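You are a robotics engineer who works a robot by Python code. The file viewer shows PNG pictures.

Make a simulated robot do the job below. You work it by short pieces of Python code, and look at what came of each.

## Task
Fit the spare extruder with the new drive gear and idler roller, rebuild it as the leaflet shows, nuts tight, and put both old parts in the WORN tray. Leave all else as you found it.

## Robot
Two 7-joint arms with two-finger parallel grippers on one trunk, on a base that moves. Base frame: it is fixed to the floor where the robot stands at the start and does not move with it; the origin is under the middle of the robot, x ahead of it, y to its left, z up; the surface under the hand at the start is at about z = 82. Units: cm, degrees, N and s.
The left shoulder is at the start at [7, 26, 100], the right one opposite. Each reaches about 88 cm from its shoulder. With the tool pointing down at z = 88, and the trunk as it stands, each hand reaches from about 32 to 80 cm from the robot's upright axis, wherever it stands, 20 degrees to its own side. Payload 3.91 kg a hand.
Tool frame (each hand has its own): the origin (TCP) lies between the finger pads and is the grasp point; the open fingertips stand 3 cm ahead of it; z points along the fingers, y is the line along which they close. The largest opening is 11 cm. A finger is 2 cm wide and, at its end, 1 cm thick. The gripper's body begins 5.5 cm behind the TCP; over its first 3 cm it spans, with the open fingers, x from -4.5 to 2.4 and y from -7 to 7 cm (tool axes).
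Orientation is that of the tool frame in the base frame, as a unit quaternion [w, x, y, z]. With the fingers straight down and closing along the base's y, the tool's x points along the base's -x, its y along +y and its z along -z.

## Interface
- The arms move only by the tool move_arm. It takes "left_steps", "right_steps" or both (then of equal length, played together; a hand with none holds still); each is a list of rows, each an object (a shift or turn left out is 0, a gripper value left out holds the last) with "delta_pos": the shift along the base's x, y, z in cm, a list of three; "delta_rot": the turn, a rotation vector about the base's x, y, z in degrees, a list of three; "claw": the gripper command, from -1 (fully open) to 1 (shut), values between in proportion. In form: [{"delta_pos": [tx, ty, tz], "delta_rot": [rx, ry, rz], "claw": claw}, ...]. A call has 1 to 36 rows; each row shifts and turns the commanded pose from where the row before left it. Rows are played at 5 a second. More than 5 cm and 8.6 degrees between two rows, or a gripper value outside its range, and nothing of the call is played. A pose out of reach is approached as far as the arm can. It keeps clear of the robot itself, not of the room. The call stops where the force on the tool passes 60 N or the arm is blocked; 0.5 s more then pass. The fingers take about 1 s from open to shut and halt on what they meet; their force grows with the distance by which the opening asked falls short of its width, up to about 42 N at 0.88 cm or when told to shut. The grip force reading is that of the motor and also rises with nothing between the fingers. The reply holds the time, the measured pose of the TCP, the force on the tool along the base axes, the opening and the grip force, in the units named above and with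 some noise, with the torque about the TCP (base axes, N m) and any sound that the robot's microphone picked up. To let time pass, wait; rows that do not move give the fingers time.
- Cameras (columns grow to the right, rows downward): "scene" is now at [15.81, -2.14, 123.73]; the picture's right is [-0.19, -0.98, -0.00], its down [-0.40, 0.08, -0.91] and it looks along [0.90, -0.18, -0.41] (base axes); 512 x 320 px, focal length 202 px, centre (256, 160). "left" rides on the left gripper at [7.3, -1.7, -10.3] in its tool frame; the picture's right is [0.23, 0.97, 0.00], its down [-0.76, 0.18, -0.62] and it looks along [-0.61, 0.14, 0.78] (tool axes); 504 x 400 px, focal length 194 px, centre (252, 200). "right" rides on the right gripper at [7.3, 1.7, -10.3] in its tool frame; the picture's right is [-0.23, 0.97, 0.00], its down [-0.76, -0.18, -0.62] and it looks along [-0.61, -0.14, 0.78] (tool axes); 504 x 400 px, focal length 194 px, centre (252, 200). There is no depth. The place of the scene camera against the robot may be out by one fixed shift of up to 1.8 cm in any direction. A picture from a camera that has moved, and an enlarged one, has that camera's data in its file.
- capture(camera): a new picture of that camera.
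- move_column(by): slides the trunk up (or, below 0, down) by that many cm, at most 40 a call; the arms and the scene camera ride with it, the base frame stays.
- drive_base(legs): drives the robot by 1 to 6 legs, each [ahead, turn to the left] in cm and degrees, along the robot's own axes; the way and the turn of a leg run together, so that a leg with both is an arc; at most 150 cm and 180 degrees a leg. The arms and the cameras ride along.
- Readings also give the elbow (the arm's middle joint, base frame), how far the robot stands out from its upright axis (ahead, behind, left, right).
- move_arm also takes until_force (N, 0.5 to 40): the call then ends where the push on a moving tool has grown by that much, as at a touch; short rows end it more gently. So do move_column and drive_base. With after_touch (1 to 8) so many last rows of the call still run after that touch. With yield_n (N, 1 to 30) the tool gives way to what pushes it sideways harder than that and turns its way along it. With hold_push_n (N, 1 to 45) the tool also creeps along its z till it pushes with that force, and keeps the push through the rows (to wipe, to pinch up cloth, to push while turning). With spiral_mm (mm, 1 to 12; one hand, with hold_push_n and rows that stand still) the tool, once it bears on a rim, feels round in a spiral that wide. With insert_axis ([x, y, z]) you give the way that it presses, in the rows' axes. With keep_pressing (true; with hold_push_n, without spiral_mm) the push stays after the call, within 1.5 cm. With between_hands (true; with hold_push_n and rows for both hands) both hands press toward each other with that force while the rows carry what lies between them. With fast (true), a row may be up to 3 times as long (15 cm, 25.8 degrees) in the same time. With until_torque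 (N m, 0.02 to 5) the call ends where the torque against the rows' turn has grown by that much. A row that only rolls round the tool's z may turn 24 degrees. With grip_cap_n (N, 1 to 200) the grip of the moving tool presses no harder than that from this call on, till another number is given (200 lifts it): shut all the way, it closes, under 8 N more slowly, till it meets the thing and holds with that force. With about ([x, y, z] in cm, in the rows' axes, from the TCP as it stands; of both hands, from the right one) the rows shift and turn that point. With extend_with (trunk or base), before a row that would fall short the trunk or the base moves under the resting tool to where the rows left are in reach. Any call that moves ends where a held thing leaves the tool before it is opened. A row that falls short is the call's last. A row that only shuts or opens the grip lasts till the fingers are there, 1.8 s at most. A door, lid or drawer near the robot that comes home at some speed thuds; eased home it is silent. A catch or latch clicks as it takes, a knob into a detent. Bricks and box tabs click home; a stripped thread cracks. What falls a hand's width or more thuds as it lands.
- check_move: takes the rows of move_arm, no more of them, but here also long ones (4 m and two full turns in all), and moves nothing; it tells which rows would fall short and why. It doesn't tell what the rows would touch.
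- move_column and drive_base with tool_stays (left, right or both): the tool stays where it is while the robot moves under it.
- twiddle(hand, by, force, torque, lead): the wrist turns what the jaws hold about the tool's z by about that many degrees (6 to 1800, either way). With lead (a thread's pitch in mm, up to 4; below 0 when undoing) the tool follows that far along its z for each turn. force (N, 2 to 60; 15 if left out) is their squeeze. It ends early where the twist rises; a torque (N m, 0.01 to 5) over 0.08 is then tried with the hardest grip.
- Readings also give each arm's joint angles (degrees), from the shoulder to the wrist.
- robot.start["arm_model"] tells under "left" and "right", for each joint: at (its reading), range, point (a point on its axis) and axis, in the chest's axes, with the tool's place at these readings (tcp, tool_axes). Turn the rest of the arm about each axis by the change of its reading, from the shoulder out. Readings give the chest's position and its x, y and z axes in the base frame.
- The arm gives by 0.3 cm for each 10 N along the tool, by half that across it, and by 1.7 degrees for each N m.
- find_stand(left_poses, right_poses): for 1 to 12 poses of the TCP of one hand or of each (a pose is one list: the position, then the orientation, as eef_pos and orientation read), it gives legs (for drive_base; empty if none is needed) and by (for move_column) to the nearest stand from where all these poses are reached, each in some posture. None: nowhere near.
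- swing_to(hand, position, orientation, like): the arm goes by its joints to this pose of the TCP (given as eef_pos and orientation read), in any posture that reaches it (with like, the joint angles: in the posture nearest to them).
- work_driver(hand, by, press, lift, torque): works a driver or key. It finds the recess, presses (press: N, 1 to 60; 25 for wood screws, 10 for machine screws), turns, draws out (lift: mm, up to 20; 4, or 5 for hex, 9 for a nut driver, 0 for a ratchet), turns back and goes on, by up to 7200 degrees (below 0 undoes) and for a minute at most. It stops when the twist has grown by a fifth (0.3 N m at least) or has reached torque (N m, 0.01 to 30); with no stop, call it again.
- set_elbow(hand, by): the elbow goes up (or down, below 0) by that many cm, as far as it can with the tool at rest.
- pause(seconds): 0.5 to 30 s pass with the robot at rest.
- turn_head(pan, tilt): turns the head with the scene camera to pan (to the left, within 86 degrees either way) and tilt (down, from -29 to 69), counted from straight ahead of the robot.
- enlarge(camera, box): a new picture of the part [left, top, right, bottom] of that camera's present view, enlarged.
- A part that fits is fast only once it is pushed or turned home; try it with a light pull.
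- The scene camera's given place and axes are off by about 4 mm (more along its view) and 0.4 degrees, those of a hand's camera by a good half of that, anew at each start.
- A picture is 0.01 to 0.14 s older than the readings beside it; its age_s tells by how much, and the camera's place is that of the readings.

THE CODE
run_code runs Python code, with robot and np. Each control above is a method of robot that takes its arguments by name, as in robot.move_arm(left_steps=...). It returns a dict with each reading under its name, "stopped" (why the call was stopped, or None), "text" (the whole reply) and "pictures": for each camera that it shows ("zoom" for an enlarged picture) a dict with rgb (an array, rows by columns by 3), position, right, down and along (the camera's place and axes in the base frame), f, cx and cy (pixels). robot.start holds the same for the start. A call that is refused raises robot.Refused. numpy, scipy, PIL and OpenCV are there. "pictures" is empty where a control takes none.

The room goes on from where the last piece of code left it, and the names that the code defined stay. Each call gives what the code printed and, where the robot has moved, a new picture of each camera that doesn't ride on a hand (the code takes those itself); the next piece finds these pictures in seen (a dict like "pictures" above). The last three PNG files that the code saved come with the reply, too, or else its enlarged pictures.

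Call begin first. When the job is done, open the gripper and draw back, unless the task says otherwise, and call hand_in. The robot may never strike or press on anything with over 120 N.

Request:
begin()

```text
The code runs in /workdir/runs/start0.
time_s: 0.0
left_eef_pos: [62.43, 10.63, 98.12]
left_orientation: [0.0, -0.001, 1.0, 0.0]
left_ft_force: [-0.4, 0.2, -0.1]
left_wrist_torque: [-0.03, 0.0, 0.0]
left_width: 11.01
left_gripper_force: 0.1
left_joint angles: [125.8, -7.4, -133.8, 47.3, -83.6, 57.5, 133.3]
left_elbow: [38.24, 18.72, 120.05]
right_eef_pos: [49.34, -39.61, 103.15]
right_orientation: [0.0, 0.0, 1.0, 0.0]
right_ft_force: [-0.3, -0.7, -0.6]
right_wrist_torque: [0.02, -0.03, 0.02]
right_width: 10.99
right_gripper_force: 0.1
right_joint angles: [-28.5, 146.7, 36.9, 90.8, -81.4, 47.1, 127.1]
right_elbow: [24.68, -45.21, 127.48]
trunk travel left (down, up): [-51.0, 43.0]
robot x, y, heading: [-0.08, 0.24, 0.1]
stands out: [67.8, 28.4, 32.4, 53.6]
chest position: [-0.02, -0.04, 100.04]
chest axes: [[1.0, 0.0, -0.0002], [0.0, 1.0, 0.0002], [0.0002, -0.0002, 1.0]]
head pan, tilt: [-11.1, 24.1]
at 0 s; pictures: scene
```

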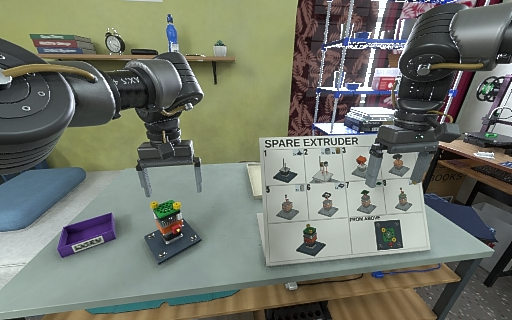

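```python
from PIL import Image
import numpy as np
print(robot.start.keys())
def save(pic,name):
    Image.fromarray(np.asarray(pic['rgb']).astype(np.uint8)).save(name)
r=robot.enlarge(camera='scene',box=[256,130,436,270]); save(r['pictures']['zoom'],'a.png'); print(r['text'])
print({k:v for k,v in r['pictures']['zoom'].items() if k!='rgb'}, r['pictures']['zoom']['rgb'].shape)
r=robot.enlarge(camera='scene',box=[125,185,225,270]); save(r['pictures']['zoom'],'b.png')
r=robot.capture(camera='left'); save(r['pictures']['left'],'c.png')
print(robot.start['arm_model'])
```

```text
dict_keys(['stopped', 'text', 'time_s', 'left_eef_pos', 'left_orientation', 'left_ft_force', 'left_wrist_torque', 'left_width', 'left_gripper_force', 'left_joint angles', 'left_elbow', 'right_eef_pos', 'right_orientation', 'right_ft_force', 'right_wrist_torque', 'right_width', 'right_gripper_force', 'right_joint angles', 'right_elbow', 'trunk travel left (down, up)', 'robot x, y, heading', 'stands out', 'chest position', 'chest axes', 'head pan, tilt', 'pictures', 'arm_model'])
2.29 times; it has an f, cx and cy of its own
{'position': array([ 15.81,  -2.14, 123.73]), 'right': array([-1.928e-01, -9.812e-01, -1.000e-04]), 'down': array([-0.4002,  0.0787, -0.913 ]), 'along': array([ 0.8959, -0.176 , -0.4079]), 'f': 461.0, 'cx': 50.3, 'cy': 68.6, 'age_s': 0.098} (320, 512, 3)
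{'left': {'at': [125.76, -7.37, -133.77, 47.3, -83.65, 57.48, 133.27], 'range': [[-66.0, 170.0], [-23.0, 147.0], [-147.0, 147.0], [2.0, 144.0], [-84.0, 84.0], [-115.0, 115.0], [-172.0, 172.0]], 'point': [[6.98, 18.79, 0.01], [6.98, 26.03, 0.0], [16.12, 24.58, 6.58], [38.45, 18.96, 20.03], [57.87, 5.94, 21.28], [62.35, 10.7, 17.11], [62.36, 10.7, 11.61]], 'axis': [[0.0, -1.0, 0.0002], [-0.5845, 0.0001, 0.8114], [-0.8047, 0.1282, -0.5797], [0.4941, 0.6859, -0.5342], [-0.3681, -0.3916, -0.8433], [-0.7281, 0.6854, -0.0004], [-0.0004, 0.0002, 1.0]], 'slides': [False, False, False, False, False, False, False], 'tcp': [62.36, 10.7, -1.89], 'tool_axes': [[-1.0, 0.0, -0.0004], [0.0, 1.0, -0.0002], [0.0004, -0.0002, -1.0]]}, 'right': {'at': [-28.5, 146.68, 36.89, 90.78, -81.39, 47.12, 127.13], 'range': [[-66.0, 170.0], [-23.0, 147.0], [-147.0, 147.0], [2.0, 144.0], [-84.0, 84.0], [-115.0, 115.0], [-172.0, 172.0]], 'point': [[6.98, -18.76, 0.01], [6.98, -26.0, 0.01], [11.51, -32.23, 8.35], [24.73, -45.23, 27.52], [45.84, -35.1, 27.43], [49.27, -39.63, 22.16], [49.27, -39.63, 16.66]], 'axis': [[0.0, -1.0, 0.0002], [-0.8789, 0.0001, 0.477], [0.3986, -0.5492, 0.7345], [-0.318, 0.6684, 0.6724], [0.4103, -0.5423, 0.7332], [0.7974, 0.6034, 0.0], [0.0003, -0.0004, -1.0]], 'slides': [False, False, False, False, False, False, False], 'tcp': [49.28, -39.64, 3.16], 'tool_axes': [[-1.0, 0.0003, -0.0003], [0.0003, 1.0, -0.0004], [0.0003, -0.0004, -1.0]]}}
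at 0 s; pictures: a.png, b.png, c.png
```

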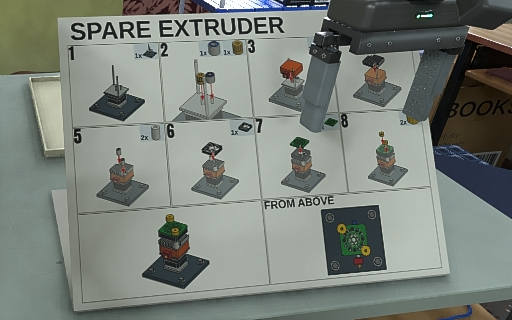

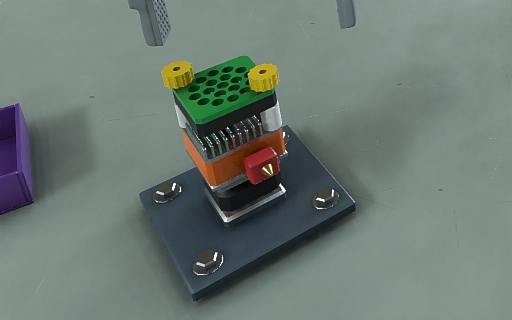

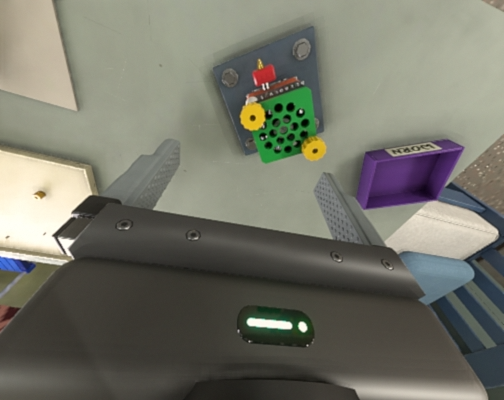

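```python
from scipy.spatial.transform import Rotation as Rot
import cv2
def q2R(q): return Rot.from_quat([q[1],q[2],q[3],q[0]]).as_matrix()
def R2q(R):
    q=Rot.from_matrix(R).as_quat(); return [q[3],q[0],q[1],q[2]]
last={}
def upd(r):
    for k,v in r.items():
        if k not in('pictures',): last[k]=v
    return r
upd(robot.start)
def show(r,h=None):
    hs=[h] if h else ['left','right']
    print('t',r.get('time_s'),'stopped:',r.get('stopped'))
    for h in hs:
        print(h,r[h+'_eef_pos'],r[h+'_orientation'],'F',r[h+'_ft_force'],'T',r[h+'_wrist_torque'],'w',r[h+'_width'],'g',r[h+'_gripper_force'],'J',r[h+'_joint angles'])
r=upd(robot.move_arm(right_steps=[{'delta_pos':[-2,-3,3]}]*5)); print(r['text'])
def zoom(cam,box,name=None):
    p=robot.enlarge(camera=cam,box=[int(b) for b in box])['pictures']['zoom']
    if name: save(p,name)
    return p
zoom('scene',[260,145,345,200],'a.png')
zoom('scene',[335,143,420,198],'b.png')
zoom('scene',[260,175,345,228],'c.png')
```

```text
time_s: 1.1
left_eef_pos: [62.4, 10.61, 98.13]
left_orientation: [0.0, -0.001, 1.0, 0.0]
left_ft_force: [0.2, 0.8, 0.0]
left_wrist_torque: [0.03, 0.0, 0.0]
left_width: 11.01
left_gripper_force: 0.0
left_joint angles: [125.7, -7.5, -133.9, 47.2, -83.6, 57.6, 133.2]
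left_elbow: [38.24, 18.72, 120.05]
right_eef_pos: [47.27, -42.59, 105.82]
right_orientation: [0.004, 0.0, 1.0, 0.004]
right_ft_force: [-0.5, 0.2, 0.2]
right_wrist_torque: [-0.02, -0.02, -0.03]
right_width: 10.99
right_gripper_force: 0.1
right_joint angles: [-23.6, 146.1, 32.1, 88.6, -84.8, 49.8, 119.3]
right_elbow: [22.34, -45.73, 128.49]
right hand out of reach, approached as far as the arm can: row 2 (row 2: joint 2, 5 at its end (1 is at the shoulder); short by 4.9 cm and 1.0 degrees)
right joints allow a turn about the tool's z of: [50.0, -290.0]
trunk travel left (down, up): [-51.0, 43.0]
robot x, y, heading: [-0.08, 0.24, 0.1]
stands out: [67.8, 28.4, 32.4, 54.0]
chest position: [-0.07, -0.05, 100.04]
chest axes: [[1.0, 0.0001, 0.0003], [-0.0001, 1.0, 0.0003], [-0.0003, -0.0003, 1.0]]
head pan, tilt: [-11.1, 24.1]
at 1 s; pictures: scene, a.png, b.png, c.png
```

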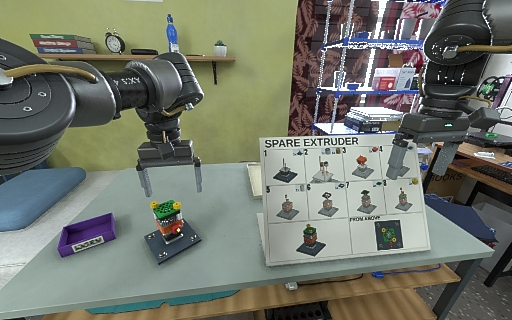

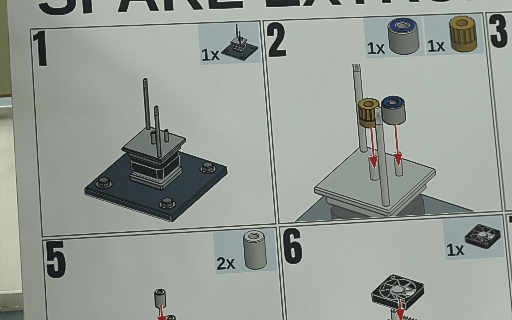

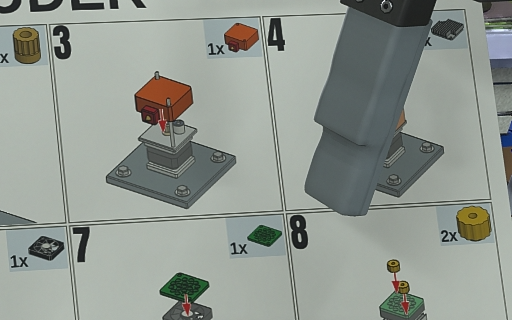

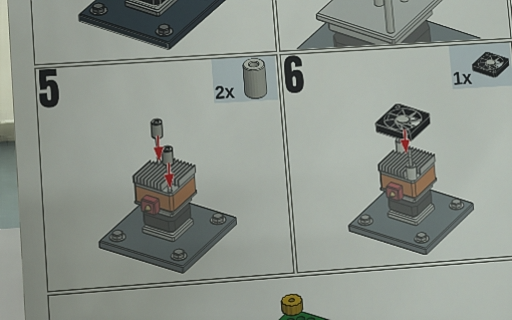

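```python
AM=robot.start['arm_model']
def fk(h,q):
    m=AM[h]; R=np.eye(3); t=np.zeros(3); pts=[]
    for i in range(7):
        a=np.array(m['axis'][i]); a/=np.linalg.norm(a); p=np.array(m['point'][i])
        pts.append(R@p+t)
        Ri=Rot.from_rotvec(a*np.radians(q[i]-m['at'][i])).as_matrix()
        ti=p-Ri@p
        t=R@ti+t; R=R@Ri
    return R@np.array(m['tcp'])+t, R@np.array(m['tool_axes']).T, pts
for h in ['left','right']:
    print(h,fk(h,last[h+'_joint angles'])[:2])
    p,R,pts=fk(h,[0]*7); print(p,R.round(2),np.round(pts,1))
r=robot.capture(camera='right'); save(r['pictures']['right'],'a.png')
zoom('scene',[275,218,360,268],'b.png')
zoom('scene',[345,210,425,260],'c.png')
```

```text
left (array([62.36853051, 10.64044875, -1.94439745]), array([[-9.99998839e-01,  1.55511002e-03, -2.50018884e-04],
       [ 1.55512929e-03,  9.99998781e-01,  2.43284018e-04],
       [ 2.50396922e-04,  2.42894905e-04, -1.00000004e+00]]))
[  6.96573134  26.02901881 -87.78823742] [[-1.  0.  0.]
 [ 0.  1. -0.]
 [-0. -0. -1.]] [[  7.   18.8   0. ]
 [  7.   26.    0. ]
 [  7.   26.  -11.3]
 [ 10.1  26.  -37.8]
 [  7.   26.  -61. ]
 [  7.   26.  -68.8]
 [  7.   26.  -74.3]]
right (array([ 47.31681097, -42.57781017,   5.80059637]), array([[-9.99973529e-01,  9.71563539e-06,  7.28848125e-03],
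       [ 6.11744965e-05,  9.99975316e-01,  7.04385338e-03],
       [-7.28811089e-03,  7.04402129e-03, -9.99948755e-01]]))
[  7.00490299 -26.01848497 -87.79068727] [[-1. -0.  0.]
 [-0.  1. -0.]
 [-0. -0. -1.]] [[  7.  -18.8   0. ]
 [  7.  -26.    0. ]
 [  7.  -26.  -11.3]
 [ 10.1 -26.  -37.8]
 [  7.  -26.  -61. ]
 [  7.  -26.  -68.8]
 [  7.  -26.  -74.3]]
at 1 s; pictures: a.png, b.png, c.png
```

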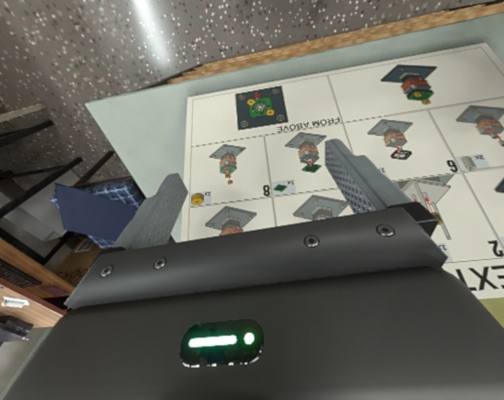

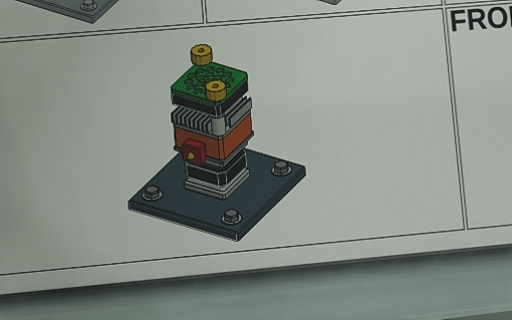

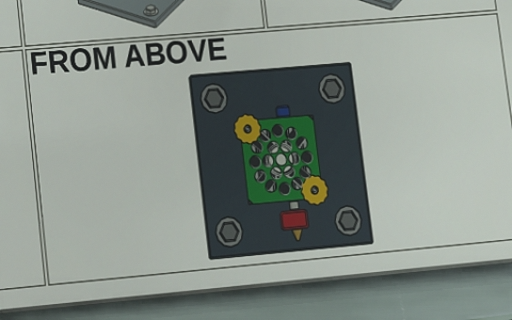

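```python
from scipy.optimize import least_squares
def ray(p,u,v):
    d=np.array(p['along'])+(u-p['cx'])/p['f']*np.array(p['right'])+(v-p['cy'])/p['f']*np.array(p['down'])
    return np.array(p['position'],float), d/np.linalg.norm(d)
def onz(p,u,v,z):
    o,d=ray(p,u,v); return o+d*(z-o[2])/d[2]
def proj(p,X):
    d=np.array(X,float)-np.array(p['position']); w=d@np.array(p['along'])
    return np.array([p['cx']+p['f']*(d@np.array(p['right']))/w, p['cy']+p['f']*(d@np.array(p['down']))/w])
def tri(obs):
    A=np.zeros((3,3));b=np.zeros(3)
    for p,u,v in obs:
        o,d=ray(p,u,v); M=np.eye(3)-np.outer(d,d); A+=M; b+=M@o
    X=np.linalg.solve(A,b)
    return X,[np.round(np.linalg.norm(np.cross(X-ray(p,u,v)[0],ray(p,u,v)[1])),3) for p,u,v in obs]
R0=np.array([[-1,0,0],[0,1,0],[0,0,-1.]])
def Rz(a): return Rot.from_euler('z',a,degrees=True).as_matrix()
def Rdown(yaw): return Rz(yaw)@R0
def ik(h,p,R,chest,n=30,seed=0):
    rng=np.random.default_rng(seed); rg=np.array(AM[h]['range']); sols=[]
    mid=rg.mean(1); half=(rg[:,1]-rg[:,0])/2
    def f(q):
        pp,RR,_=fk(h,q)
        return np.r_[(pp+chest-p),Rot.from_matrix(RR@R.T).as_rotvec()*30,0.05*((q-mid)/half)**3]
    for i in range(n):
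        q0=mid+half*rng.uniform(-.9,.9,7)
        s=least_squares(f,q0,bounds=(rg[:,0],rg[:,1]),max_nfev=60)
        if np.linalg.norm(s.fun[:6])<0.05:
            marg=np.min(np.minimum(s.x-rg[:,0],rg[:,1]-s.x))
            if not any(np.abs(s.x-t[1]).max()<15 for t in sols): sols.append((marg,s.x,fk(h,s.x)[2][3]+chest))
    sols.sort(key=lambda t:-t[0]); return sols
S=seen['scene']
for nm,uv in dict(ext=(173,243),worn=(87,238),tray=(255,180),lf1=(266,266),lf2=(430,251),e1=(0,312),e2=(494,252),e3=(88,172),e4=(250,163)).items(): print(nm,onz(S,*uv,82).round(1))
import time
t=time.time()
for cz in [100,115,130]:
    print('chest',cz)
    for s in ik('left',np.array([59,12,92]),Rdown(0),np.array([0,0,cz]),n=8)[:3]: print(round(s[0]),s[1].round(),s[2].round())
print(time.time()-t)
```

```text
ext [59.  11.7 82. ]
worn [65.3 35.  82. ]
tray [ 87.6 -15.8  82. ]
lf1 [ 47.6 -10.8  82. ]
lf2 [ 43.7 -52.4  82. ]
e1 [47.7 40.9 82. ]
e2 [ 40.4 -67.9  82. ]
e3 [109.2  56.3  82. ]
e4 [104.6 -16.6  82. ]
chest 100
14 [ 126.    6. -124.   76.  -70.   41.  157.] [ 39.  27. 121.]
chest 115
12 [ 107.    9. -117.   80.  -69.   21.  160.] [ 43.  29. 125.]
chest 130
15 [  87.    9. -111.   68.  -69.    5.  151.] [ 45.  29. 127.]
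3.2578542232513428
at 1 s; pictures: none, as the robot has not moved
```

```python
S0=seen['scene']
r=upd(robot.move_column(by=25)); show(r)
r=upd(robot.turn_head(pan=-5,tilt=42)); 
S1=robot.capture(camera='scene')['pictures']['scene']
L1=robot.capture(camera='left')['pictures']['left']; save(L1,'a.png')
R1=robot.capture(camera='right')['pictures']['right']; save(R1,'b.png')
print(S1['position'])
```

```text
t 4.7 stopped: None
left [62.45, 10.68, 123.04] [-0.001, -0.001, 1.0, 0.0] F [-0.3, 0.3, 0.3] T [0.02, 0.01, 0.01] w 11.01 g 0.1 J [125.9, -7.7, -134.4, 46.8, -83.9, 58.3, 132.6]
right [47.4, -42.62, 130.77] [0.004, 0.0, 1.0, 0.004] F [-0.4, 0.1, 0.5] T [-0.03, -0.03, 0.02] w 10.99 g 0.1 J [-22.9, 146.9, 30.6, 88.4, -83.8, 50.8, 119.2]
[ 14.79  -0.9  145.22]
at 6 s; pictures: scene, a.png, b.png
```

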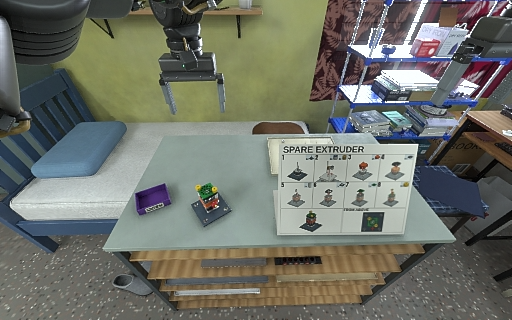

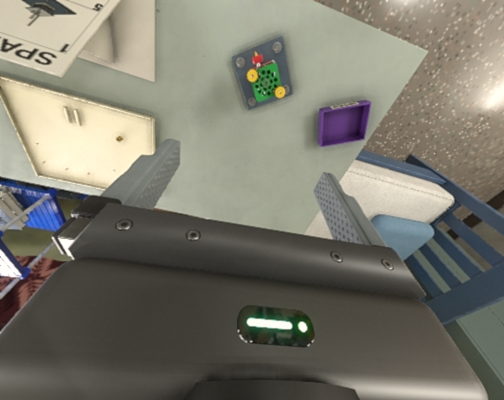

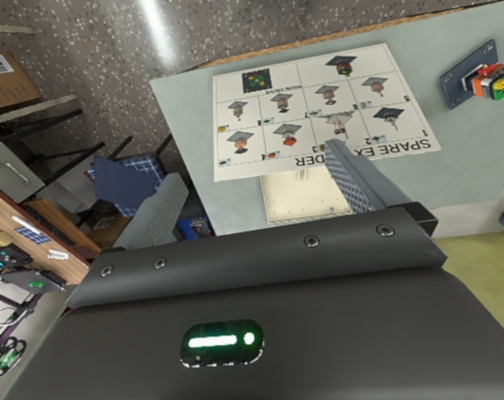

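```python
def mosaic(pics,name,cols=2):
    ims=[np.asarray(p['rgb']) if isinstance(p,dict) else p for p in pics]
    H=max(i.shape[0] for i in ims);W=max(i.shape[1] for i in ims)
    rows=(len(ims)+cols-1)//cols
    M=np.zeros((H*rows,W*cols,3),np.uint8)
    for k,i in enumerate(ims):
        M[(k//cols)*H:(k//cols)*H+i.shape[0],(k%cols)*W:(k%cols)*W+i.shape[1]]=i
    Image.fromarray(M).save(name)
a=zoom('scene',[345,148,420,195]); b=zoom('scene',[345,175,420,222])
mosaic([a,b],'a.png')
zoom('left',[0,60,170,200],'b.png')
zoom('left',[215,25,310,115],'c.png')
```

```text
at 6 s; pictures: a.png, b.png, c.png
```

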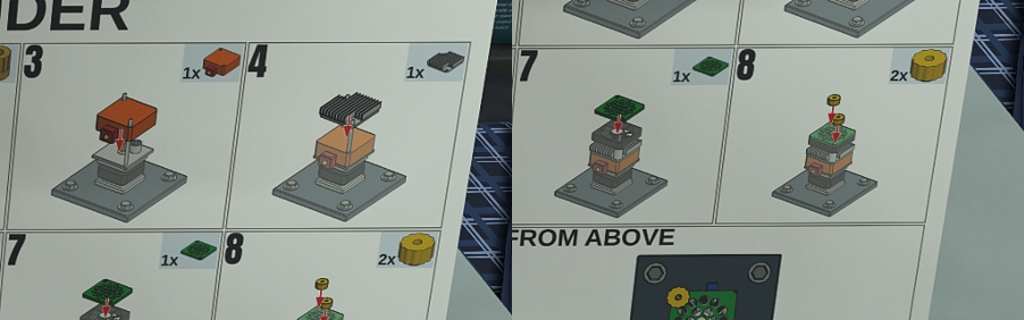

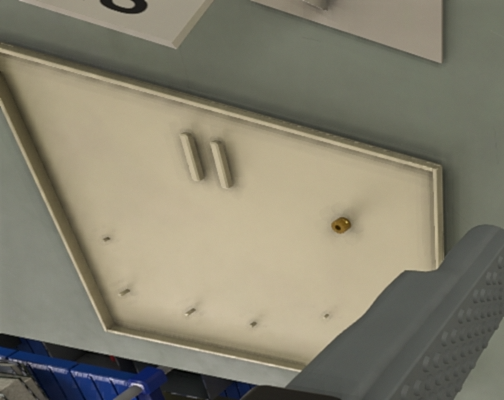

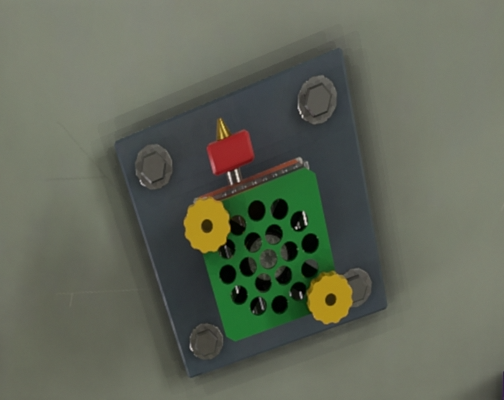

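```python
print('leaf TL',tri([(S0,260,138),(S1,278,143)]))
print('leaf TR',tri([(S0,411,134),(S1,419,144),(R1,214,181)]))
print('leaf BL',tri([(S0,266,266),(S1,277,234)]))
print('leaf BR',tri([(S0,430,251),(S1,405,235)]))
for uv in [(155,119),(0,78),(37,179),(120,138),(68,114),(76,116),(156,82),(36,140),(42,159),(64,165),(85,169),(110,166)]:
    print(uv,onz(L1,*uv,82.5).round(1))
print(robot.check_move(left_steps=[{'delta_pos':[10,-15,0]}])['text'])
```

```text
leaf TL (array([ 62.76271617, -12.10695541, 108.28632961]), [np.float64(0.287), np.float64(0.287)])
leaf TR (array([ 59.02379257, -53.4436568 , 108.17855692]), [np.float64(0.333), np.float64(0.677), np.float64(0.409)])
leaf BL (array([ 47.50120558, -10.77327296,  82.07989524]), [np.float64(0.023), np.float64(0.023)])
leaf BR (array([ 44.09643484, -53.6463442 ,  81.08371494]), [np.float64(0.284), np.float64(0.284)])
(155, 119) [ 74.9 -11.4  82.5]
(0, 78) [ 73.5 -44.3  82.5]
(37, 179) [101.5 -48.   82.5]
(120, 138) [ 82.  -20.8  82.5]
(68, 114) [ 78.5 -32.2  82.5]
(76, 116) [ 78.5 -30.4  82.5]
(156, 82) [ 66.4 -10.5  82.5]
(36, 140) [ 87.7 -42.8  82.5]
(42, 159) [ 93.6 -43.6  82.5]
(64, 165) [ 94.3 -38.2  82.5]
(85, 169) [ 94.4 -32.6  82.5]
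(110, 166) [ 91.6 -25.2  82.5]
left hand would fall short: row 1 (row 1: joint 3 at its end (1 is at the shoulder); short by 15.4 cm and 0.0 degrees; no clear posture reaches the last pose from here; it does with the base 10.0 cm ahead and 0.0 to the left and the trunk moved by 15.0; with extend_with the robot looks for a place from which the rows are in reach)
at 6 s; pictures: scene
```

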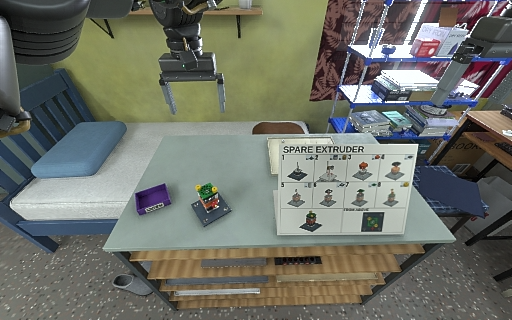

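```python
def chest(): return np.array(last['chest position'])
for yaw in [-45,-90,0,45]:
    print('yaw',yaw)
    for s in ik('left',np.array([62,5,120]),Rdown(yaw),chest(),n=8)[:2]: print(round(s[0]),s[1].round(),s[2].round())
print(robot.check_move(left_steps=[{'delta_pos':[0,-3,-3],'delta_rot':[0,0,-45]}])['text'])
```

```text
yaw -45
8 [ 128.  -11. -139.   56.  -62.   61.  111.] [ 37.  17. 145.]
yaw -90
8 [ 127.  -11. -139.   55.  -64.   61.   65.] [ 38.  16. 145.]
yaw 0
10 [ 126.  -12. -137.   53.  -68.   60.  151.] [ 38.  16. 144.]
yaw 45
4 [ 130.  -11. -143.   60.  -53.   63. -152.] [ 37.  17. 146.]
every row is in reach
at 6 s; pictures: scene
```

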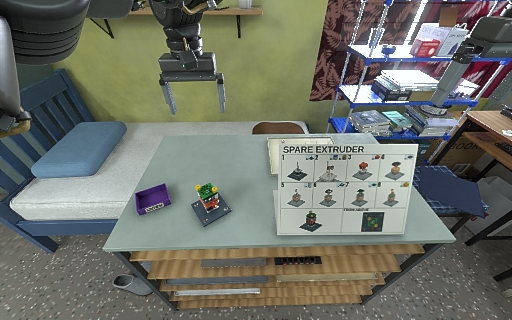

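```python
def pos(h): return np.array(last[h+'_eef_pos'],float)
def ori(h): return q2R(last[h+'_orientation'])
def rows_to(h,p=None,R=None,step=3.0,rstep=7.0,p0=None,Rs=None,nmin=1):
    p0=pos(h) if p0 is None else np.array(p0,float); Rs=ori(h) if Rs is None else Rs
    dp=np.zeros(3) if p is None else np.array(p,float)-p0
    rv=np.zeros(3) if R is None else np.degrees(Rot.from_matrix(R@Rs.T).as_rotvec())
    n=int(max(nmin,np.ceil(np.linalg.norm(dp)/step),np.ceil(np.linalg.norm(rv)/rstep)))
    return [{'delta_pos':[float(x) for x in dp/n],'delta_rot':[float(x) for x in rv/n]} for _ in range(n)]
def extra(r):
    keys=('time_s','left_','right_','trunk travel','robot x','stands out','chest','head pan')
    for l in r['text'].split('\n'):
        if not l.startswith(keys) and 'joints allow' not in l: print('  >',l)
def mv(h,rows,quiet=False,**kw):
    r=None
    for i in range(0,len(rows),36):
        r=upd(robot.move_arm(**{h+'_steps':rows[i:i+36]},**kw))
        extra(r)
        if r['stopped']: break
    if not quiet: show(r,h)
    return r
def go(h,p=None,R=None,step=3.0,rstep=7.0,quiet=False,**kw):
    return mv(h,rows_to(h,p,R,step,rstep),quiet=quiet,**kw)
def cap(c,name=None):
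    p=robot.capture(camera=c)['pictures'][c]
    if name: save(p,name)
    return p
go('left',[62.4,7.6,120],Rdown(-50))
L2=cap('left','a.png')
```

```text
t 7.9 stopped: None
left [62.36, 7.69, 120.06] [0.002, 0.424, 0.906, 0.0] F [0.0, -0.2, 0.5] T [-0.02, 0.02, -0.01] w 11.01 g 0.1 J [127.0, -7.6, -136.6, 57.7, -65.8, 57.3, 102.0]
at 8 s; pictures: scene, a.png
```

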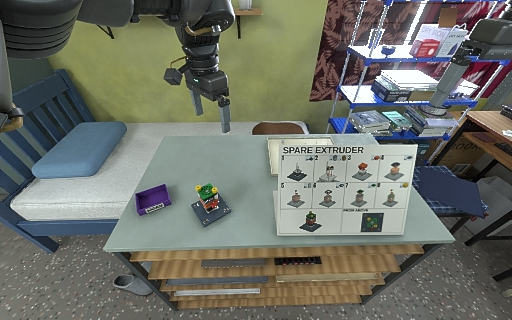

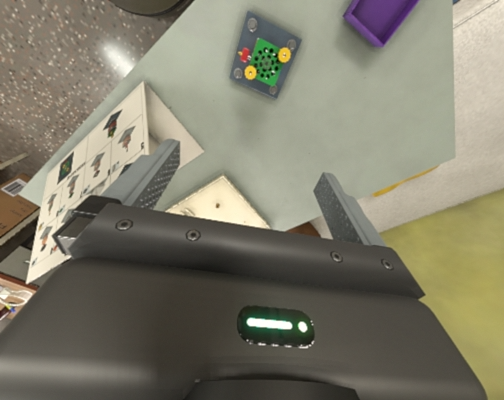

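```python
def Ry(a): return Rot.from_euler('y',a,degrees=True).as_matrix()
def Rx(a): return Rot.from_euler('x',a,degrees=True).as_matrix()
Rt=Rdown(-45)@Ry(-30); print(Rt.round(2))
rows=rows_to('left',[72,2,118],Rt)
print(robot.check_move(left_steps=rows)['text'])
mv('left',rows)
L3=cap('left','a.png')
```

```text
[[-0.61  0.71  0.35]
 [ 0.61  0.71 -0.35]
 [-0.5   0.   -0.87]]
every row is in reach
t 9.4 stopped: None
left [72.15, 1.73, 117.93] [0.235, 0.368, 0.894, -0.098] F [-0.1, -0.7, 0.1] T [0.0, 0.0, 0.03] w 11.01 g 0.1 J [116.3, 1.6, -119.5, 56.5, -47.5, 29.3, 115.3]
at 9 s; pictures: scene, a.png
```

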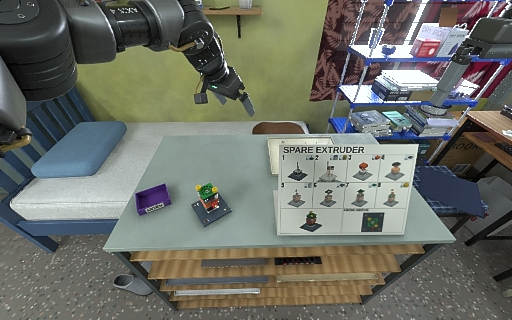

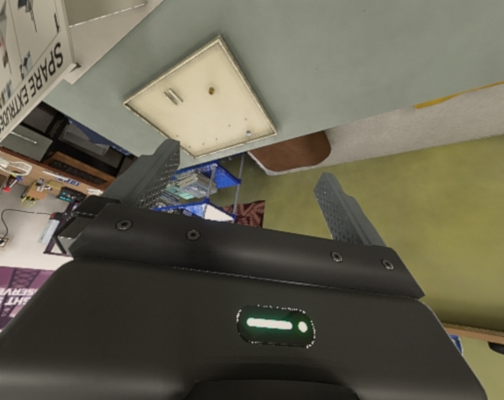

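```python
Z1=zoom('left',[115,30,285,165],'a.png')
Z2=zoom('left',[150,65,234,132],'b.png')
Z3=zoom('left',[195,85,279,152],'c.png')
```

```text
at 9 s; pictures: a.png, b.png, c.png
```

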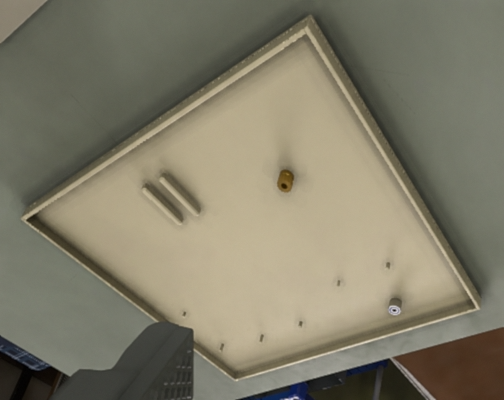

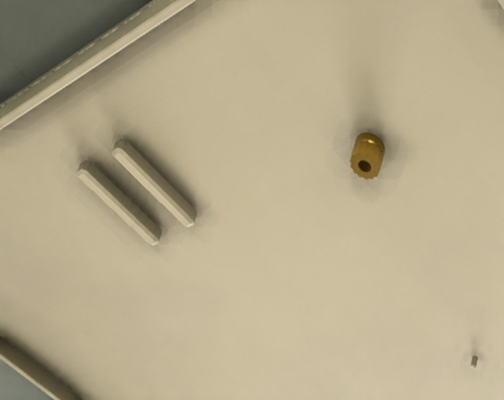

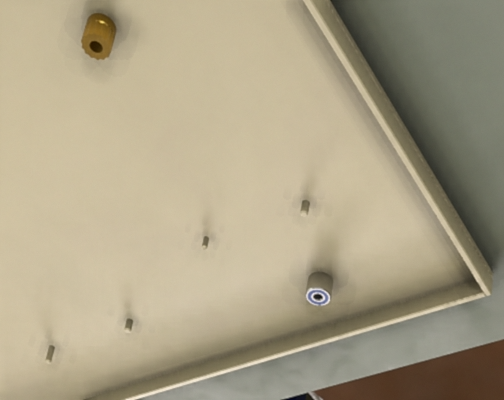

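```python
print('gear',tri([(Z2,365,166),(L1,119,138.5)]), onz(Z2,369,143,82.5))
print('roller',onz(Z3,318,297,83.6),onz(Z3,320,282,82.5))
print('nutA',tri([(S0,177,205),(L1,252,75.6),(L2,250,72.5)]))
print('nutB',tri([(S0,155,204),(L1,280.5,92),(L2,285,54.5)]))
go('left',[62,10,112],Rdown(-45))
go('left',[59,12,104],Rdown(-153))
L4=cap('left','a.png')
```

```text
gear (array([ 81.15798292, -19.64231385,  85.25154845]), [np.float64(0.349), np.float64(0.349)]) [ 82.19881643 -21.04240328  82.5       ]
roller [ 98.05374708 -21.09674471  83.6       ] [ 98.17305232 -21.22085757  82.5       ]
nutA (array([59.27255304,  9.64026466, 93.45975061]), [np.float64(0.626), np.float64(0.335), np.float64(0.308)])
nutB (array([60.61279878, 15.17392613, 93.60004054]), [np.float64(0.796), np.float64(0.403), np.float64(0.394)])
t 10.9 stopped: None
left [61.89, 10.25, 111.86] [0.001, 0.383, 0.924, -0.002] F [-0.2, -0.8, 0.0] T [-0.02, -0.02, 0.01] w 11.01 g 0.0 J [120.1, 0.8, -129.3, 68.9, -63.9, 41.6, 112.2]
t 14.6 stopped: None
left [59.21, 11.81, 104.17] [-0.001, 0.973, 0.231, -0.003] F [0.1, 0.3, 1.0] T [-0.02, 0.02, 0.01] w 11.01 g 0.1 J [115.5, 5.9, -129.8, 82.2, -56.4, 30.2, 13.0]
at 15 s; pictures: scene, a.png
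```

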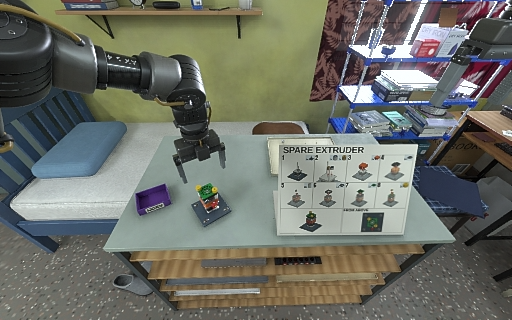

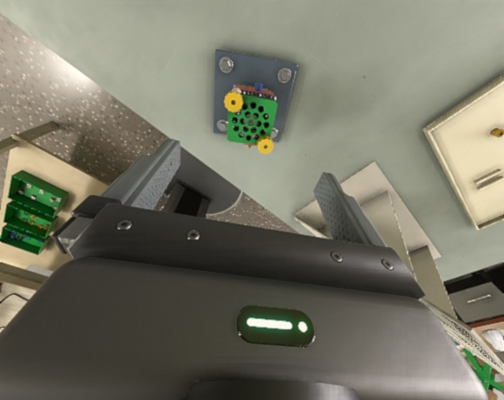

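```python
def zat(cam,X,half=None,name=None,mag=6):
    p=cap(cam); u,v=proj(p,X); H,W=p['rgb'].shape[:2]
    w=W/mag/2;h=H/mag/2
    u=np.clip(u,w,W-w); v=np.clip(v,h,H-h)
    return zoom(cam,[round(u-w),round(v-h),round(u+w),round(v+h)],name)
EX=np.array([59.9,12.3,92.5])
Za=zat('left',EX,name='a.png')
r=upd(robot.turn_head(pan=17,tilt=50))
Zb=zat('scene',[59.5,12,89],name='b.png')
print({k:v for k,v in Za.items() if k!='rgb'})
```

```text
{'position': array([ 65.07,  16.7 , 114.42]), 'right': array([ 0.6417, -0.7669, -0.0017]), 'down': array([-0.5968, -0.5008,  0.6269]), 'along': array([-0.4817, -0.4013, -0.7791]), 'f': 1165.5, 'cx': 246.0, 'cy': 662.0, 'age_s': 0.086}
at 16 s; pictures: scene, a.png, b.png
```

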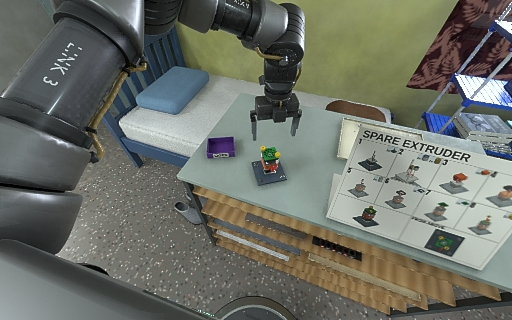

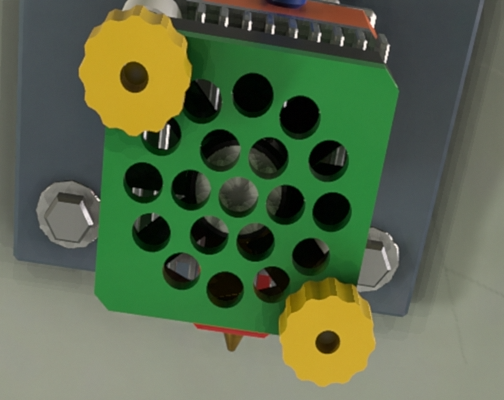

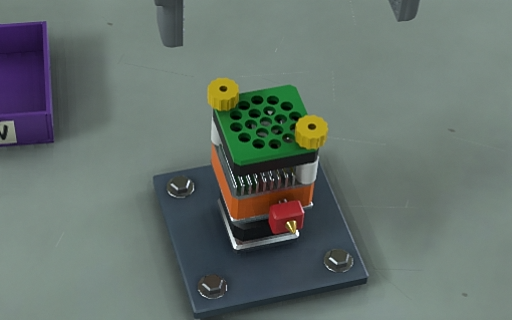

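```python
for i in range(4):
    r=robot.capture(camera='left'); p=r['pictures']['left']
    print(list(r.keys())[:8],p['position'],p['along'],p['right'],p['f'],p['cx'],p['cy'])
for i in range(4):
    r=upd(robot.pause(seconds=0.5)); print(r['left_eef_pos'],r['left_orientation'],r['left_ft_force'],r['left_wrist_torque'])
```

```text
['stopped', 'text', 'taken', 'pictures'] [ 65.05  16.71 114.45] [-0.4805 -0.4024 -0.7793] [ 0.6436 -0.7653 -0.0017] 194.3 252.0 200.0
['stopped', 'text', 'taken', 'pictures'] [ 65.05  16.71 114.45] [-0.4805 -0.4024 -0.7793] [ 0.6436 -0.7653 -0.0017] 194.3 252.0 200.0
['stopped', 'text', 'taken', 'pictures'] [ 65.05  16.71 114.45] [-0.4805 -0.4024 -0.7793] [ 0.6436 -0.7653 -0.0017] 194.3 252.0 200.0
['stopped', 'text', 'taken', 'pictures'] [ 65.05  16.71 114.45] [-0.4805 -0.4024 -0.7793] [ 0.6436 -0.7653 -0.0017] 194.3 252.0 200.0
[59.2, 11.8, 104.19] [-0.001, 0.973, 0.232, -0.003] [0.0, 0.5, 0.4] [-0.01, 0.02, 0.03]
[59.2, 11.81, 104.2] [-0.001, 0.973, 0.232, -0.003] [0.1, -0.2, -0.5] [-0.04, -0.01, 0.03]
[59.2, 11.81, 104.2] [-0.001, 0.973, 0.232, -0.003] [0.5, -0.1, -0.2] [-0.04, 0.01, -0.01]
[59.2, 11.81, 104.2] [-0.001, 0.973, 0.232, -0.003] [-0.3, 0.0, -0.3] [0.01, -0.02, -0.03]
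at 18 s; pictures: scene
```

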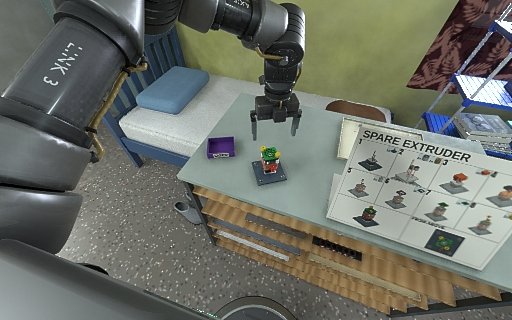

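```python
def settle(s=0.5):
    return upd(robot.pause(seconds=s))
def goto(h,p=None,R=None,step=3.0,rstep=7.0,tol=0.02,rtol=0.15,it=2,quiet=False,**kw):
    p=pos(h) if p is None else np.array(p,float); R=ori(h) if R is None else R
    r=go(h,p,R,step,rstep,quiet=True,**kw)
    if r['stopped']: show(r,h); return r
    r=settle()
    for i in range(it):
        e=np.linalg.norm(p-pos(h)); er=np.degrees(Rot.from_matrix(R@ori(h).T).magnitude())
        if e<tol and er<rtol: break
        if e>1.0 or er>4: print('FAR',e,er); break
        r=go(h,p,R,quiet=True,**kw)
        if r['stopped']: show(r,h); return r
        r=settle()
    if not quiet: show(r,h)
    return r
CAL=[]
def calshot(h='left',X=EX,mag=4):
    z=zat(h,X,mag=mag); CAL.append((z,pos(h).copy(),ori(h).copy())); return z
calshot()
for p,yaw in [([59.9,12.3,101],-153),([59.9,12.3,101],-200),([59.9,12.3,101],-243),([57,11,108],-243),([59.9,12.3,101],-108),([59.9,12.3,101],-63),([59.9,12.3,101],-18),([62,15,108],-18)]:
    goto('left',p,Rdown(yaw),it=0); calshot()
mosaic([c[0] for c in CAL],'a.png',3)
```

```text
t 19.3 stopped: None
left [59.74, 12.52, 101.06] [-0.001, 0.973, 0.233, 0.003] F [0.3, 0.1, 0.2] T [0.01, -0.02, 0.03] w 11.01 g 0.0 J [110.0, 7.2, -126.6, 79.9, -59.6, 25.0, 9.9]
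t 21.7 stopped: None
left [59.88, 12.25, 100.94] [0.002, 0.985, -0.173, 0.0] F [0.0, -0.8, 0.1] T [0.02, 0.02, 0.01] w 11.01 g 0.0 J [110.4, 7.0, -127.2, 79.8, -58.7, 25.9, -36.5]
t 24.1 stopped: None
left [59.85, 12.27, 100.94] [0.001, 0.853, -0.521, -0.002] F [0.3, 0.4, 0.0] T [-0.01, 0.01, 0.01] w 11.01 g 0.0 J [110.1, 6.6, -127.3, 79.1, -59.1, 26.0, -79.8]
t 25.7 stopped: None
left [56.95, 11.14, 108.05] [-0.001, 0.851, -0.526, -0.001] F [-0.3, -0.7, -0.4] T [-0.03, 0.02, 0.01] w 11.01 g 0.0 J [117.8, 8.2, -122.4, 86.8, -63.5, 29.1, -75.9]
t 30.7 stopped: None
left [60.08, 12.27, 101.02] [-0.002, 0.807, 0.591, -0.002] F [0.4, 0.6, 0.6] T [0.0, 0.0, 0.01] w 11.01 g 0.0 J [104.9, 8.9, -115.5, 75.3, -71.5, 20.3, 48.7]
t 33.1 stopped: None
left [59.88, 12.29, 100.9] [-0.001, 0.522, 0.853, 0.001] F [-0.5, -0.2, 0.1] T [0.0, 0.0, 0.04] w 11.01 g 0.0 J [104.7, 9.2, -114.9, 76.0, -71.7, 19.4, 93.7]
t 35.5 stopped: None
left [59.86, 12.3, 100.94] [-0.001, 0.158, 0.987, 0.001] F [-0.7, 0.1, 0.4] T [0.03, 0.01, 0.0] w 11.01 g 0.0 J [104.4, 9.5, -113.9, 76.1, -72.5, 18.8, 138.3]
t 37.1 stopped: None
left [61.95, 14.79, 108.15] [-0.001, 0.158, 0.987, 0.001] F [-0.6, 0.2, 1.2] T [0.0, 0.02, 0.02] w 11.01 g 0.0 J [112.1, 9.2, -118.0, 70.5, -74.5, 28.4, 131.6]
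at 37 s; pictures: scene, a.png
```

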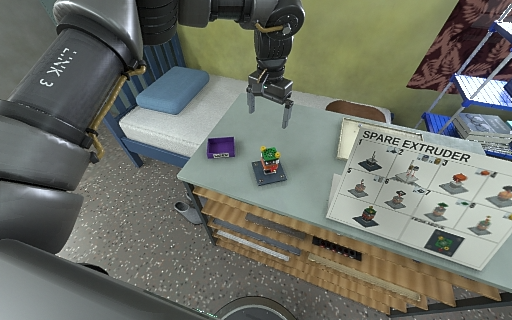

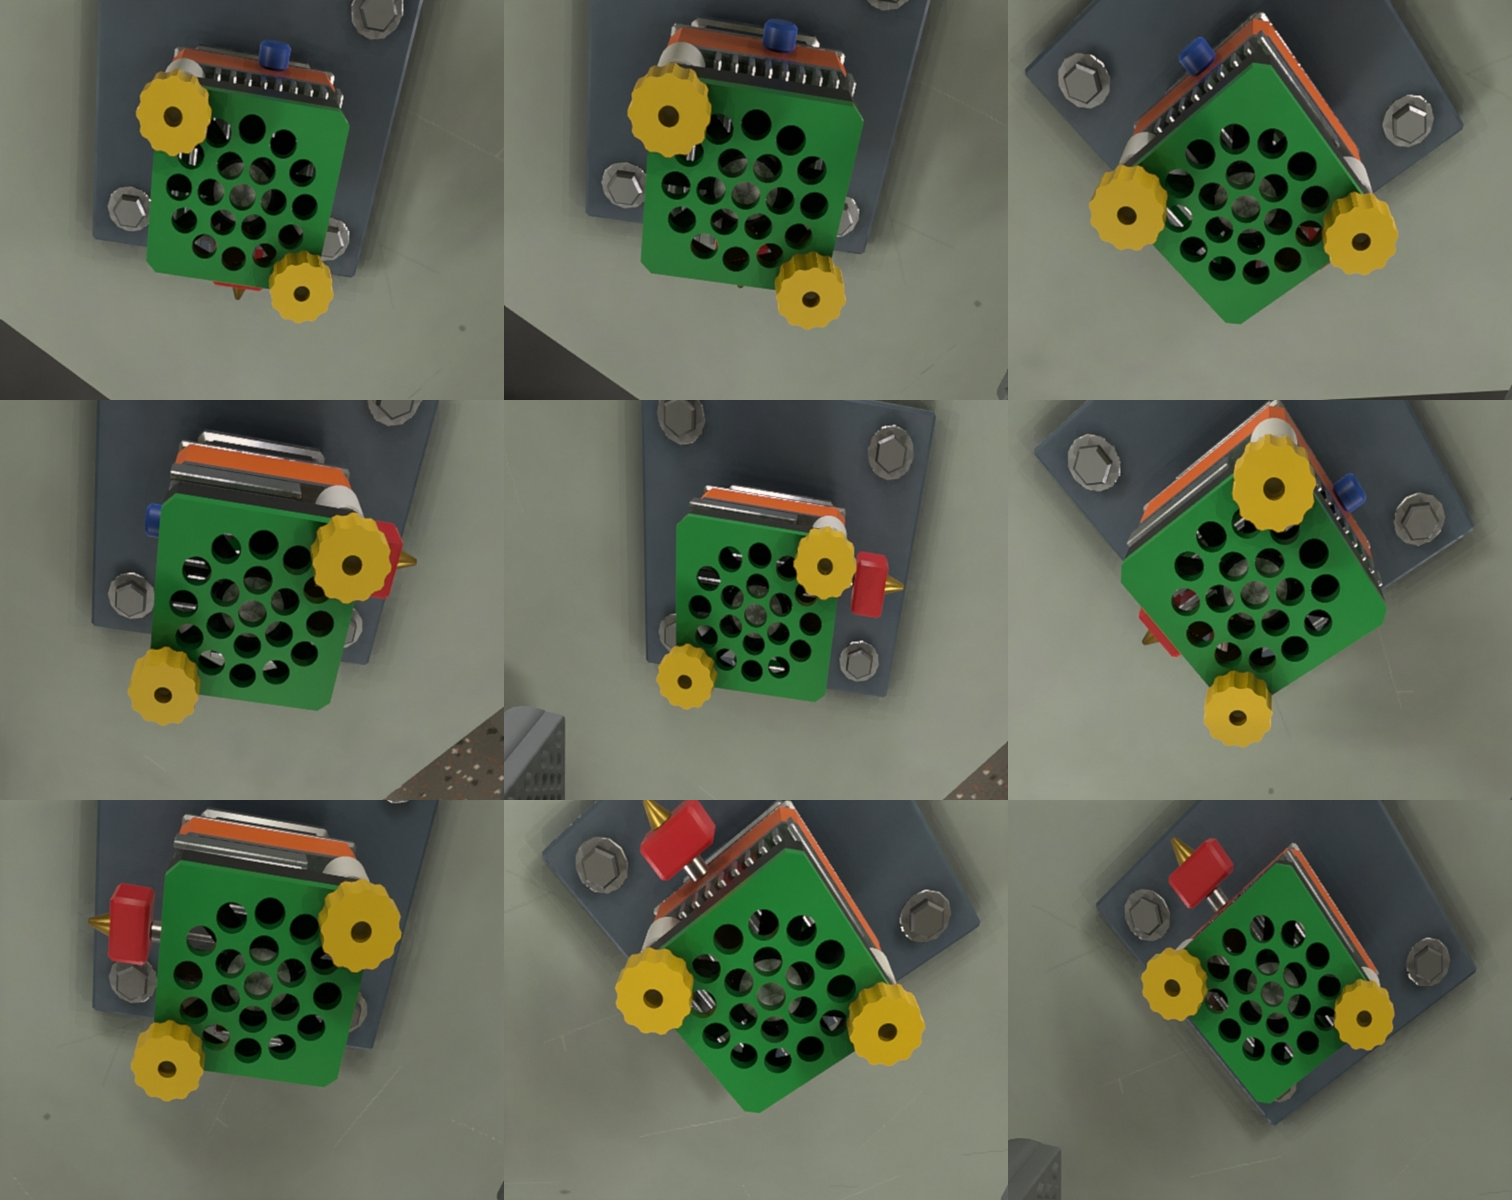

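```python
from scipy import ndimage as ndi
def holes_in(mask,amin=40,amax=3000):
    filled=ndi.binary_fill_holes(mask); hs=filled&~mask
    lab,n=ndi.label(hs); out=[]
    for i in range(1,n+1):
        m=lab==i; a=m.sum()
        if amin<a<amax:
            cs,_=cv2.findContours(m.astype(np.uint8),cv2.RETR_EXTERNAL,cv2.CHAIN_APPROX_NONE)
            (x,y),(A,B),an=cv2.fitEllipse(cs[0]); 
            ys,xs=np.nonzero(m)
            fit=a/(np.pi*(A+1)*(B+1)/4)
            if abs(fit-1)<0.06 and min(A,B)/max(A,B)>0.7: out.append((xs.mean()+0.5,ys.mean()+0.5,np.sqrt(a/np.pi)))
    return out
def feats(z):
    im=np.asarray(z['rgb']).astype(float); R_,G_,B_=im[...,0],im[...,1],im[...,2]
    yel=(R_-B_>70)&(G_-B_>50)&(R_>100)&(G_>0.65*R_)
    ytop=np.percentile(R_[yel],60); yel2=yel&(R_>0.7*ytop)
    gr=(G_-R_>30)&(G_-B_>20); gtop=np.percentile(G_[gr],50); gr2=(G_>0.6*gtop)&(G_-R_>0.3*gtop)
    return holes_in(yel2),holes_in(gr2)
FE=[feats(c[0]) for c in CAL]
for c,(y,g) in zip(CAL,FE): print(len(y),len(g),[onz(c[0],u,v,93.5)[:2].round(2) for u,v,_ in y])
def corr(p,x):
    # camera correction: x[:3] shift in camera axes, x[3:6] rot in deg
    C=np.array([p['right'],p['down'],p['along']]).T
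    U,_,Vt=np.linalg.svd(C); C=U@Vt
    C2=C@Rot.from_rotvec(np.radians(x[3:6])).as_matrix()
    q=dict(p); q['position']=np.array(p['position'])+C@x[:3]; q['right'],q['down'],q['along']=C2.T
    return q
obs=[]
for k,(c,(y,g)) in enumerate(zip(CAL,FE)):
    for u,v,_ in y:
        X=onz(c[0],u,v,93.5); obs.append((k,0 if X[1]<12.4 else 1,u,v))
def res(x,obs,npts):
    P=x[6:].reshape(-1,3); cs=[corr(c[0],x[:6]) for c in CAL]
    return np.r_[np.concatenate([proj(cs[k],P[j])-[u,v] for k,j,u,v in obs]),x[:3]/0.3*0.3,x[3:6]/0.3*0.3]
s=least_squares(res,np.r_[np.zeros(6),59.3,9.6,93.5,60.6,15.2,93.5],args=(obs,2)); print(s.x.round(3),np.std(s.fun))
x1=s.x.copy()
# add the guard holes
P=list(x1[6:].reshape(-1,3))
for k,(c,(y,g)) in enumerate(zip(CAL,FE)):
    cc=corr(c[0],x1[:6])
    for u,v,_ in g:
        X=onz(cc,u,v,x1[8]-0.8)
        d=[np.linalg.norm(X[:2]-p[:2]) for p in P[2:]]
        if d and min(d)<0.3: j=2+int(np.argmin(d))
        else: P.append(X); j=len(P)-1
        obs.append((k,j,u,v))
cnt=np.bincount([o[1] for o in obs]); print(len(P),cnt)
obs=[o for o in obs if cnt[o[1]]>=3]
s=least_squares(res,np.r_[x1[:6],np.ravel(P)],args=(obs,len(P)),loss='soft_l1'); print(s.x[:6].round(3),np.std(s.fun)); print(s.x[6:].reshape(-1,3)[cnt>=3].round(3))
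J=s.jac[:,np.abs(s.jac).sum(0)>0]; print(np.sqrt(np.diag(np.linalg.inv(J.T@J)))[:12]*np.std(s.fun))
for k in range(len(CAL)):
    e=np.array([s.fun[2*i:2*i+2] for i,o in enumerate(obs) if o[0]==k]); print(k,e.mean(0).round(2),e.std(0).round(2))
```

```text
2 15 [array([60.41, 15.26]), array([59.07,  9.74])]
2 15 [array([60.41, 15.31]), array([59.07,  9.78])]
2 15 [array([60.25, 15.51]), array([58.9 ,  9.94])]
2 15 [array([58.94,  9.93]), array([60.28, 15.48])]
2 15 [array([58.96, 10.06]), array([60.3 , 15.57])]
2 15 [array([60.49, 15.13]), array([59.14,  9.56])]
2 15 [array([60.57, 15.37]), array([59.23,  9.84])]
2 15 [array([59.3 ,  9.89]), array([60.64, 15.44])]
2 15 [array([59.16,  9.87]), array([60.5, 15.4])]
[ 1.6800e-01  4.6000e-02 -1.0200e-01 -1.3300e-01 -8.7800e-01  7.4400e-01
  5.9070e+01  9.9510e+00  9.4055e+01  6.0490e+01  1.5340e+01  9.4067e+01] 2.0367514474249404
17 [9 9 9 9 9 9 9 9 9 9 9 9 9 9 9 9 9]
[ 0.188  0.088  0.327  0.403 -0.934  0.58 ] 2.1149515334116233
[[59.084  9.978 93.977]
 [60.469 15.29  93.993]
 [61.241 13.502 92.824]
 [61.47  12.654 92.813]
 [60.198 13.382 92.815]
 [60.628 12.646 92.812]
 [61.248 11.801 92.812]
 [58.919 14.103 92.813]
 [59.345 13.375 92.81 ]
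 [59.777 12.637 92.805]
 [60.206 11.901 92.81 ]
 [60.629 11.174 92.808]
 [58.303 13.478 92.806]
 [58.923 12.63  92.809]
 [59.353 11.89  92.811]
 [58.079 12.62  92.798]
 [58.31  11.772 92.803]]
[0.16142656 0.93947755 1.2319767  0.58876578 0.61843975 0.55490006
 0.04800613 0.04917073 1.52553829 0.05160516 0.05750075 1.5209372 ]
0 [-1.   -0.15] [0.12 0.14]
1 [0.35 3.14] [0.12 0.21]
2 [ 4.71 -1.13] [0.14 0.11]
3 [-0.71  1.38] [0.12 0.11]
4 [ 0.04 -2.3 ] [0.13 0.16]
5 [-0.73 -5.22] [0.15 0.46]
6 [-0.53  1.99] [0.21 0.14]
7 [ 1.17 -1.28] [0.19 0.29]
8 [0.25 1.98] [0.43 0.45]
at 37 s; pictures: none, as the robot has not moved
```

```python
XC=s.x[:6].copy(); PP=s.x[6:].reshape(-1,3).copy()
def viewres(z,x=None,P=None):
    x=XC if x is None else x; P=PP if P is None else P
    cc=corr(z,x); y,g=feats(z); E=[]
    for u,v,_ in g:
        X=onz(cc,u,v,92.81); d=np.linalg.norm(P[2:,:2]-X[:2],axis=1); j=np.argmin(d)
        if d[j]<0.35: E.append(X[:2]-P[2+j,:2])
    return np.mean(E,0).round(3),len(E)
goto('left',[59.9,12.3,101],Rdown(-63),it=0)
for i in range(4):
    z=zat('left',EX,mag=4); print(pos('left'),z['position'],z['along'],z['cx'],z['cy'],z['age_s'],viewres(z)); settle(1.0)
for d in [[2,0,0],[-2,0,0],[0,2,0],[0,-2,0],[0,0,2]]:
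    go('left',np.array([59.9,12.3,101])+d,Rdown(-63),quiet=True); settle()
    goto('left',[59.9,12.3,101],Rdown(-63),it=0,quiet=True); settle()
    z=zat('left',EX,mag=4); print(d,pos('left'),z['position'],z['along'],viewres(z),last['left_joint angles'])
```

```text
t 39.6 stopped: None
left [59.88, 12.48, 101.03] [0.0, 0.521, 0.854, 0.0] F [-0.2, -0.1, 0.3] T [0.03, 0.0, 0.01] w 11.01 g 0.2 J [109.2, 7.5, -125.0, 79.0, -61.3, 24.7, 99.1]
[ 59.88  12.48 101.03] [ 55.1   18.05 111.4 ] [ 0.4012 -0.4759 -0.7827] 252.0 436.0 0.097 (array([ 0.014, -0.068]), 15)
[ 59.88  12.48 101.04] [ 55.09  18.05 111.4 ] [ 0.4014 -0.4759 -0.7826] 252.0 436.0 0.098 (array([ 0.001, -0.069]), 15)
[ 59.88  12.48 101.03] [ 55.09  18.05 111.4 ] [ 0.4013 -0.4759 -0.7826] 252.0 436.0 0.099 (array([ 0.   , -0.066]), 15)
[ 59.88  12.48 101.03] [ 55.09  18.05 111.4 ] [ 0.4013 -0.4759 -0.7826] 252.0 436.0 0.1 (array([ 0.   , -0.068]), 15)
[2, 0, 0] [ 59.85  12.18 100.92] [ 55.24  18.14 111.2 ] [ 0.3993 -0.4861 -0.7773] (array([ 0.011, -0.011]), 15) [108.7, 7.8, -124.3, 78.7, -61.5, 24.3, 98.2]
[-2, 0, 0] [ 60.08  12.3  100.94] [ 55.38  18.04 111.44] [ 0.4001 -0.4739 -0.7844] (array([-0.001, -0.037]), 15) [109.4, 6.9, -125.5, 77.9, -61.4, 25.6, 98.5]
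[0, 2, 0] [ 59.81  12.44 101.16] [ 55.07  18.13 111.45] [ 0.41   -0.477  -0.7774] (array([ 0.069, -0.031]), 15) [109.5, 7.9, -124.4, 79.5, -61.8, 24.2, 99.1]
[0, -2, 0] [ 60.08  12.29 101.06] [ 55.16  18.01 111.54] [ 0.4001 -0.4733 -0.7848] (array([-0.018, -0.062]), 15) [109.4, 7.0, -125.5, 78.4, -61.3, 25.4, 98.9]
[0, 0, 2] [ 59.95  12.22 101.04] [ 55.22  18.05 111.26] [ 0.4003 -0.4793 -0.781 ] (array([-0.052,  0.022]), 15) [109.1, 7.4, -124.8, 78.4, -61.6, 25.0, 98.7]
at 59 s; pictures: scene, 125_zoom.png, 132_zoom.png, 139_zoom.png
```

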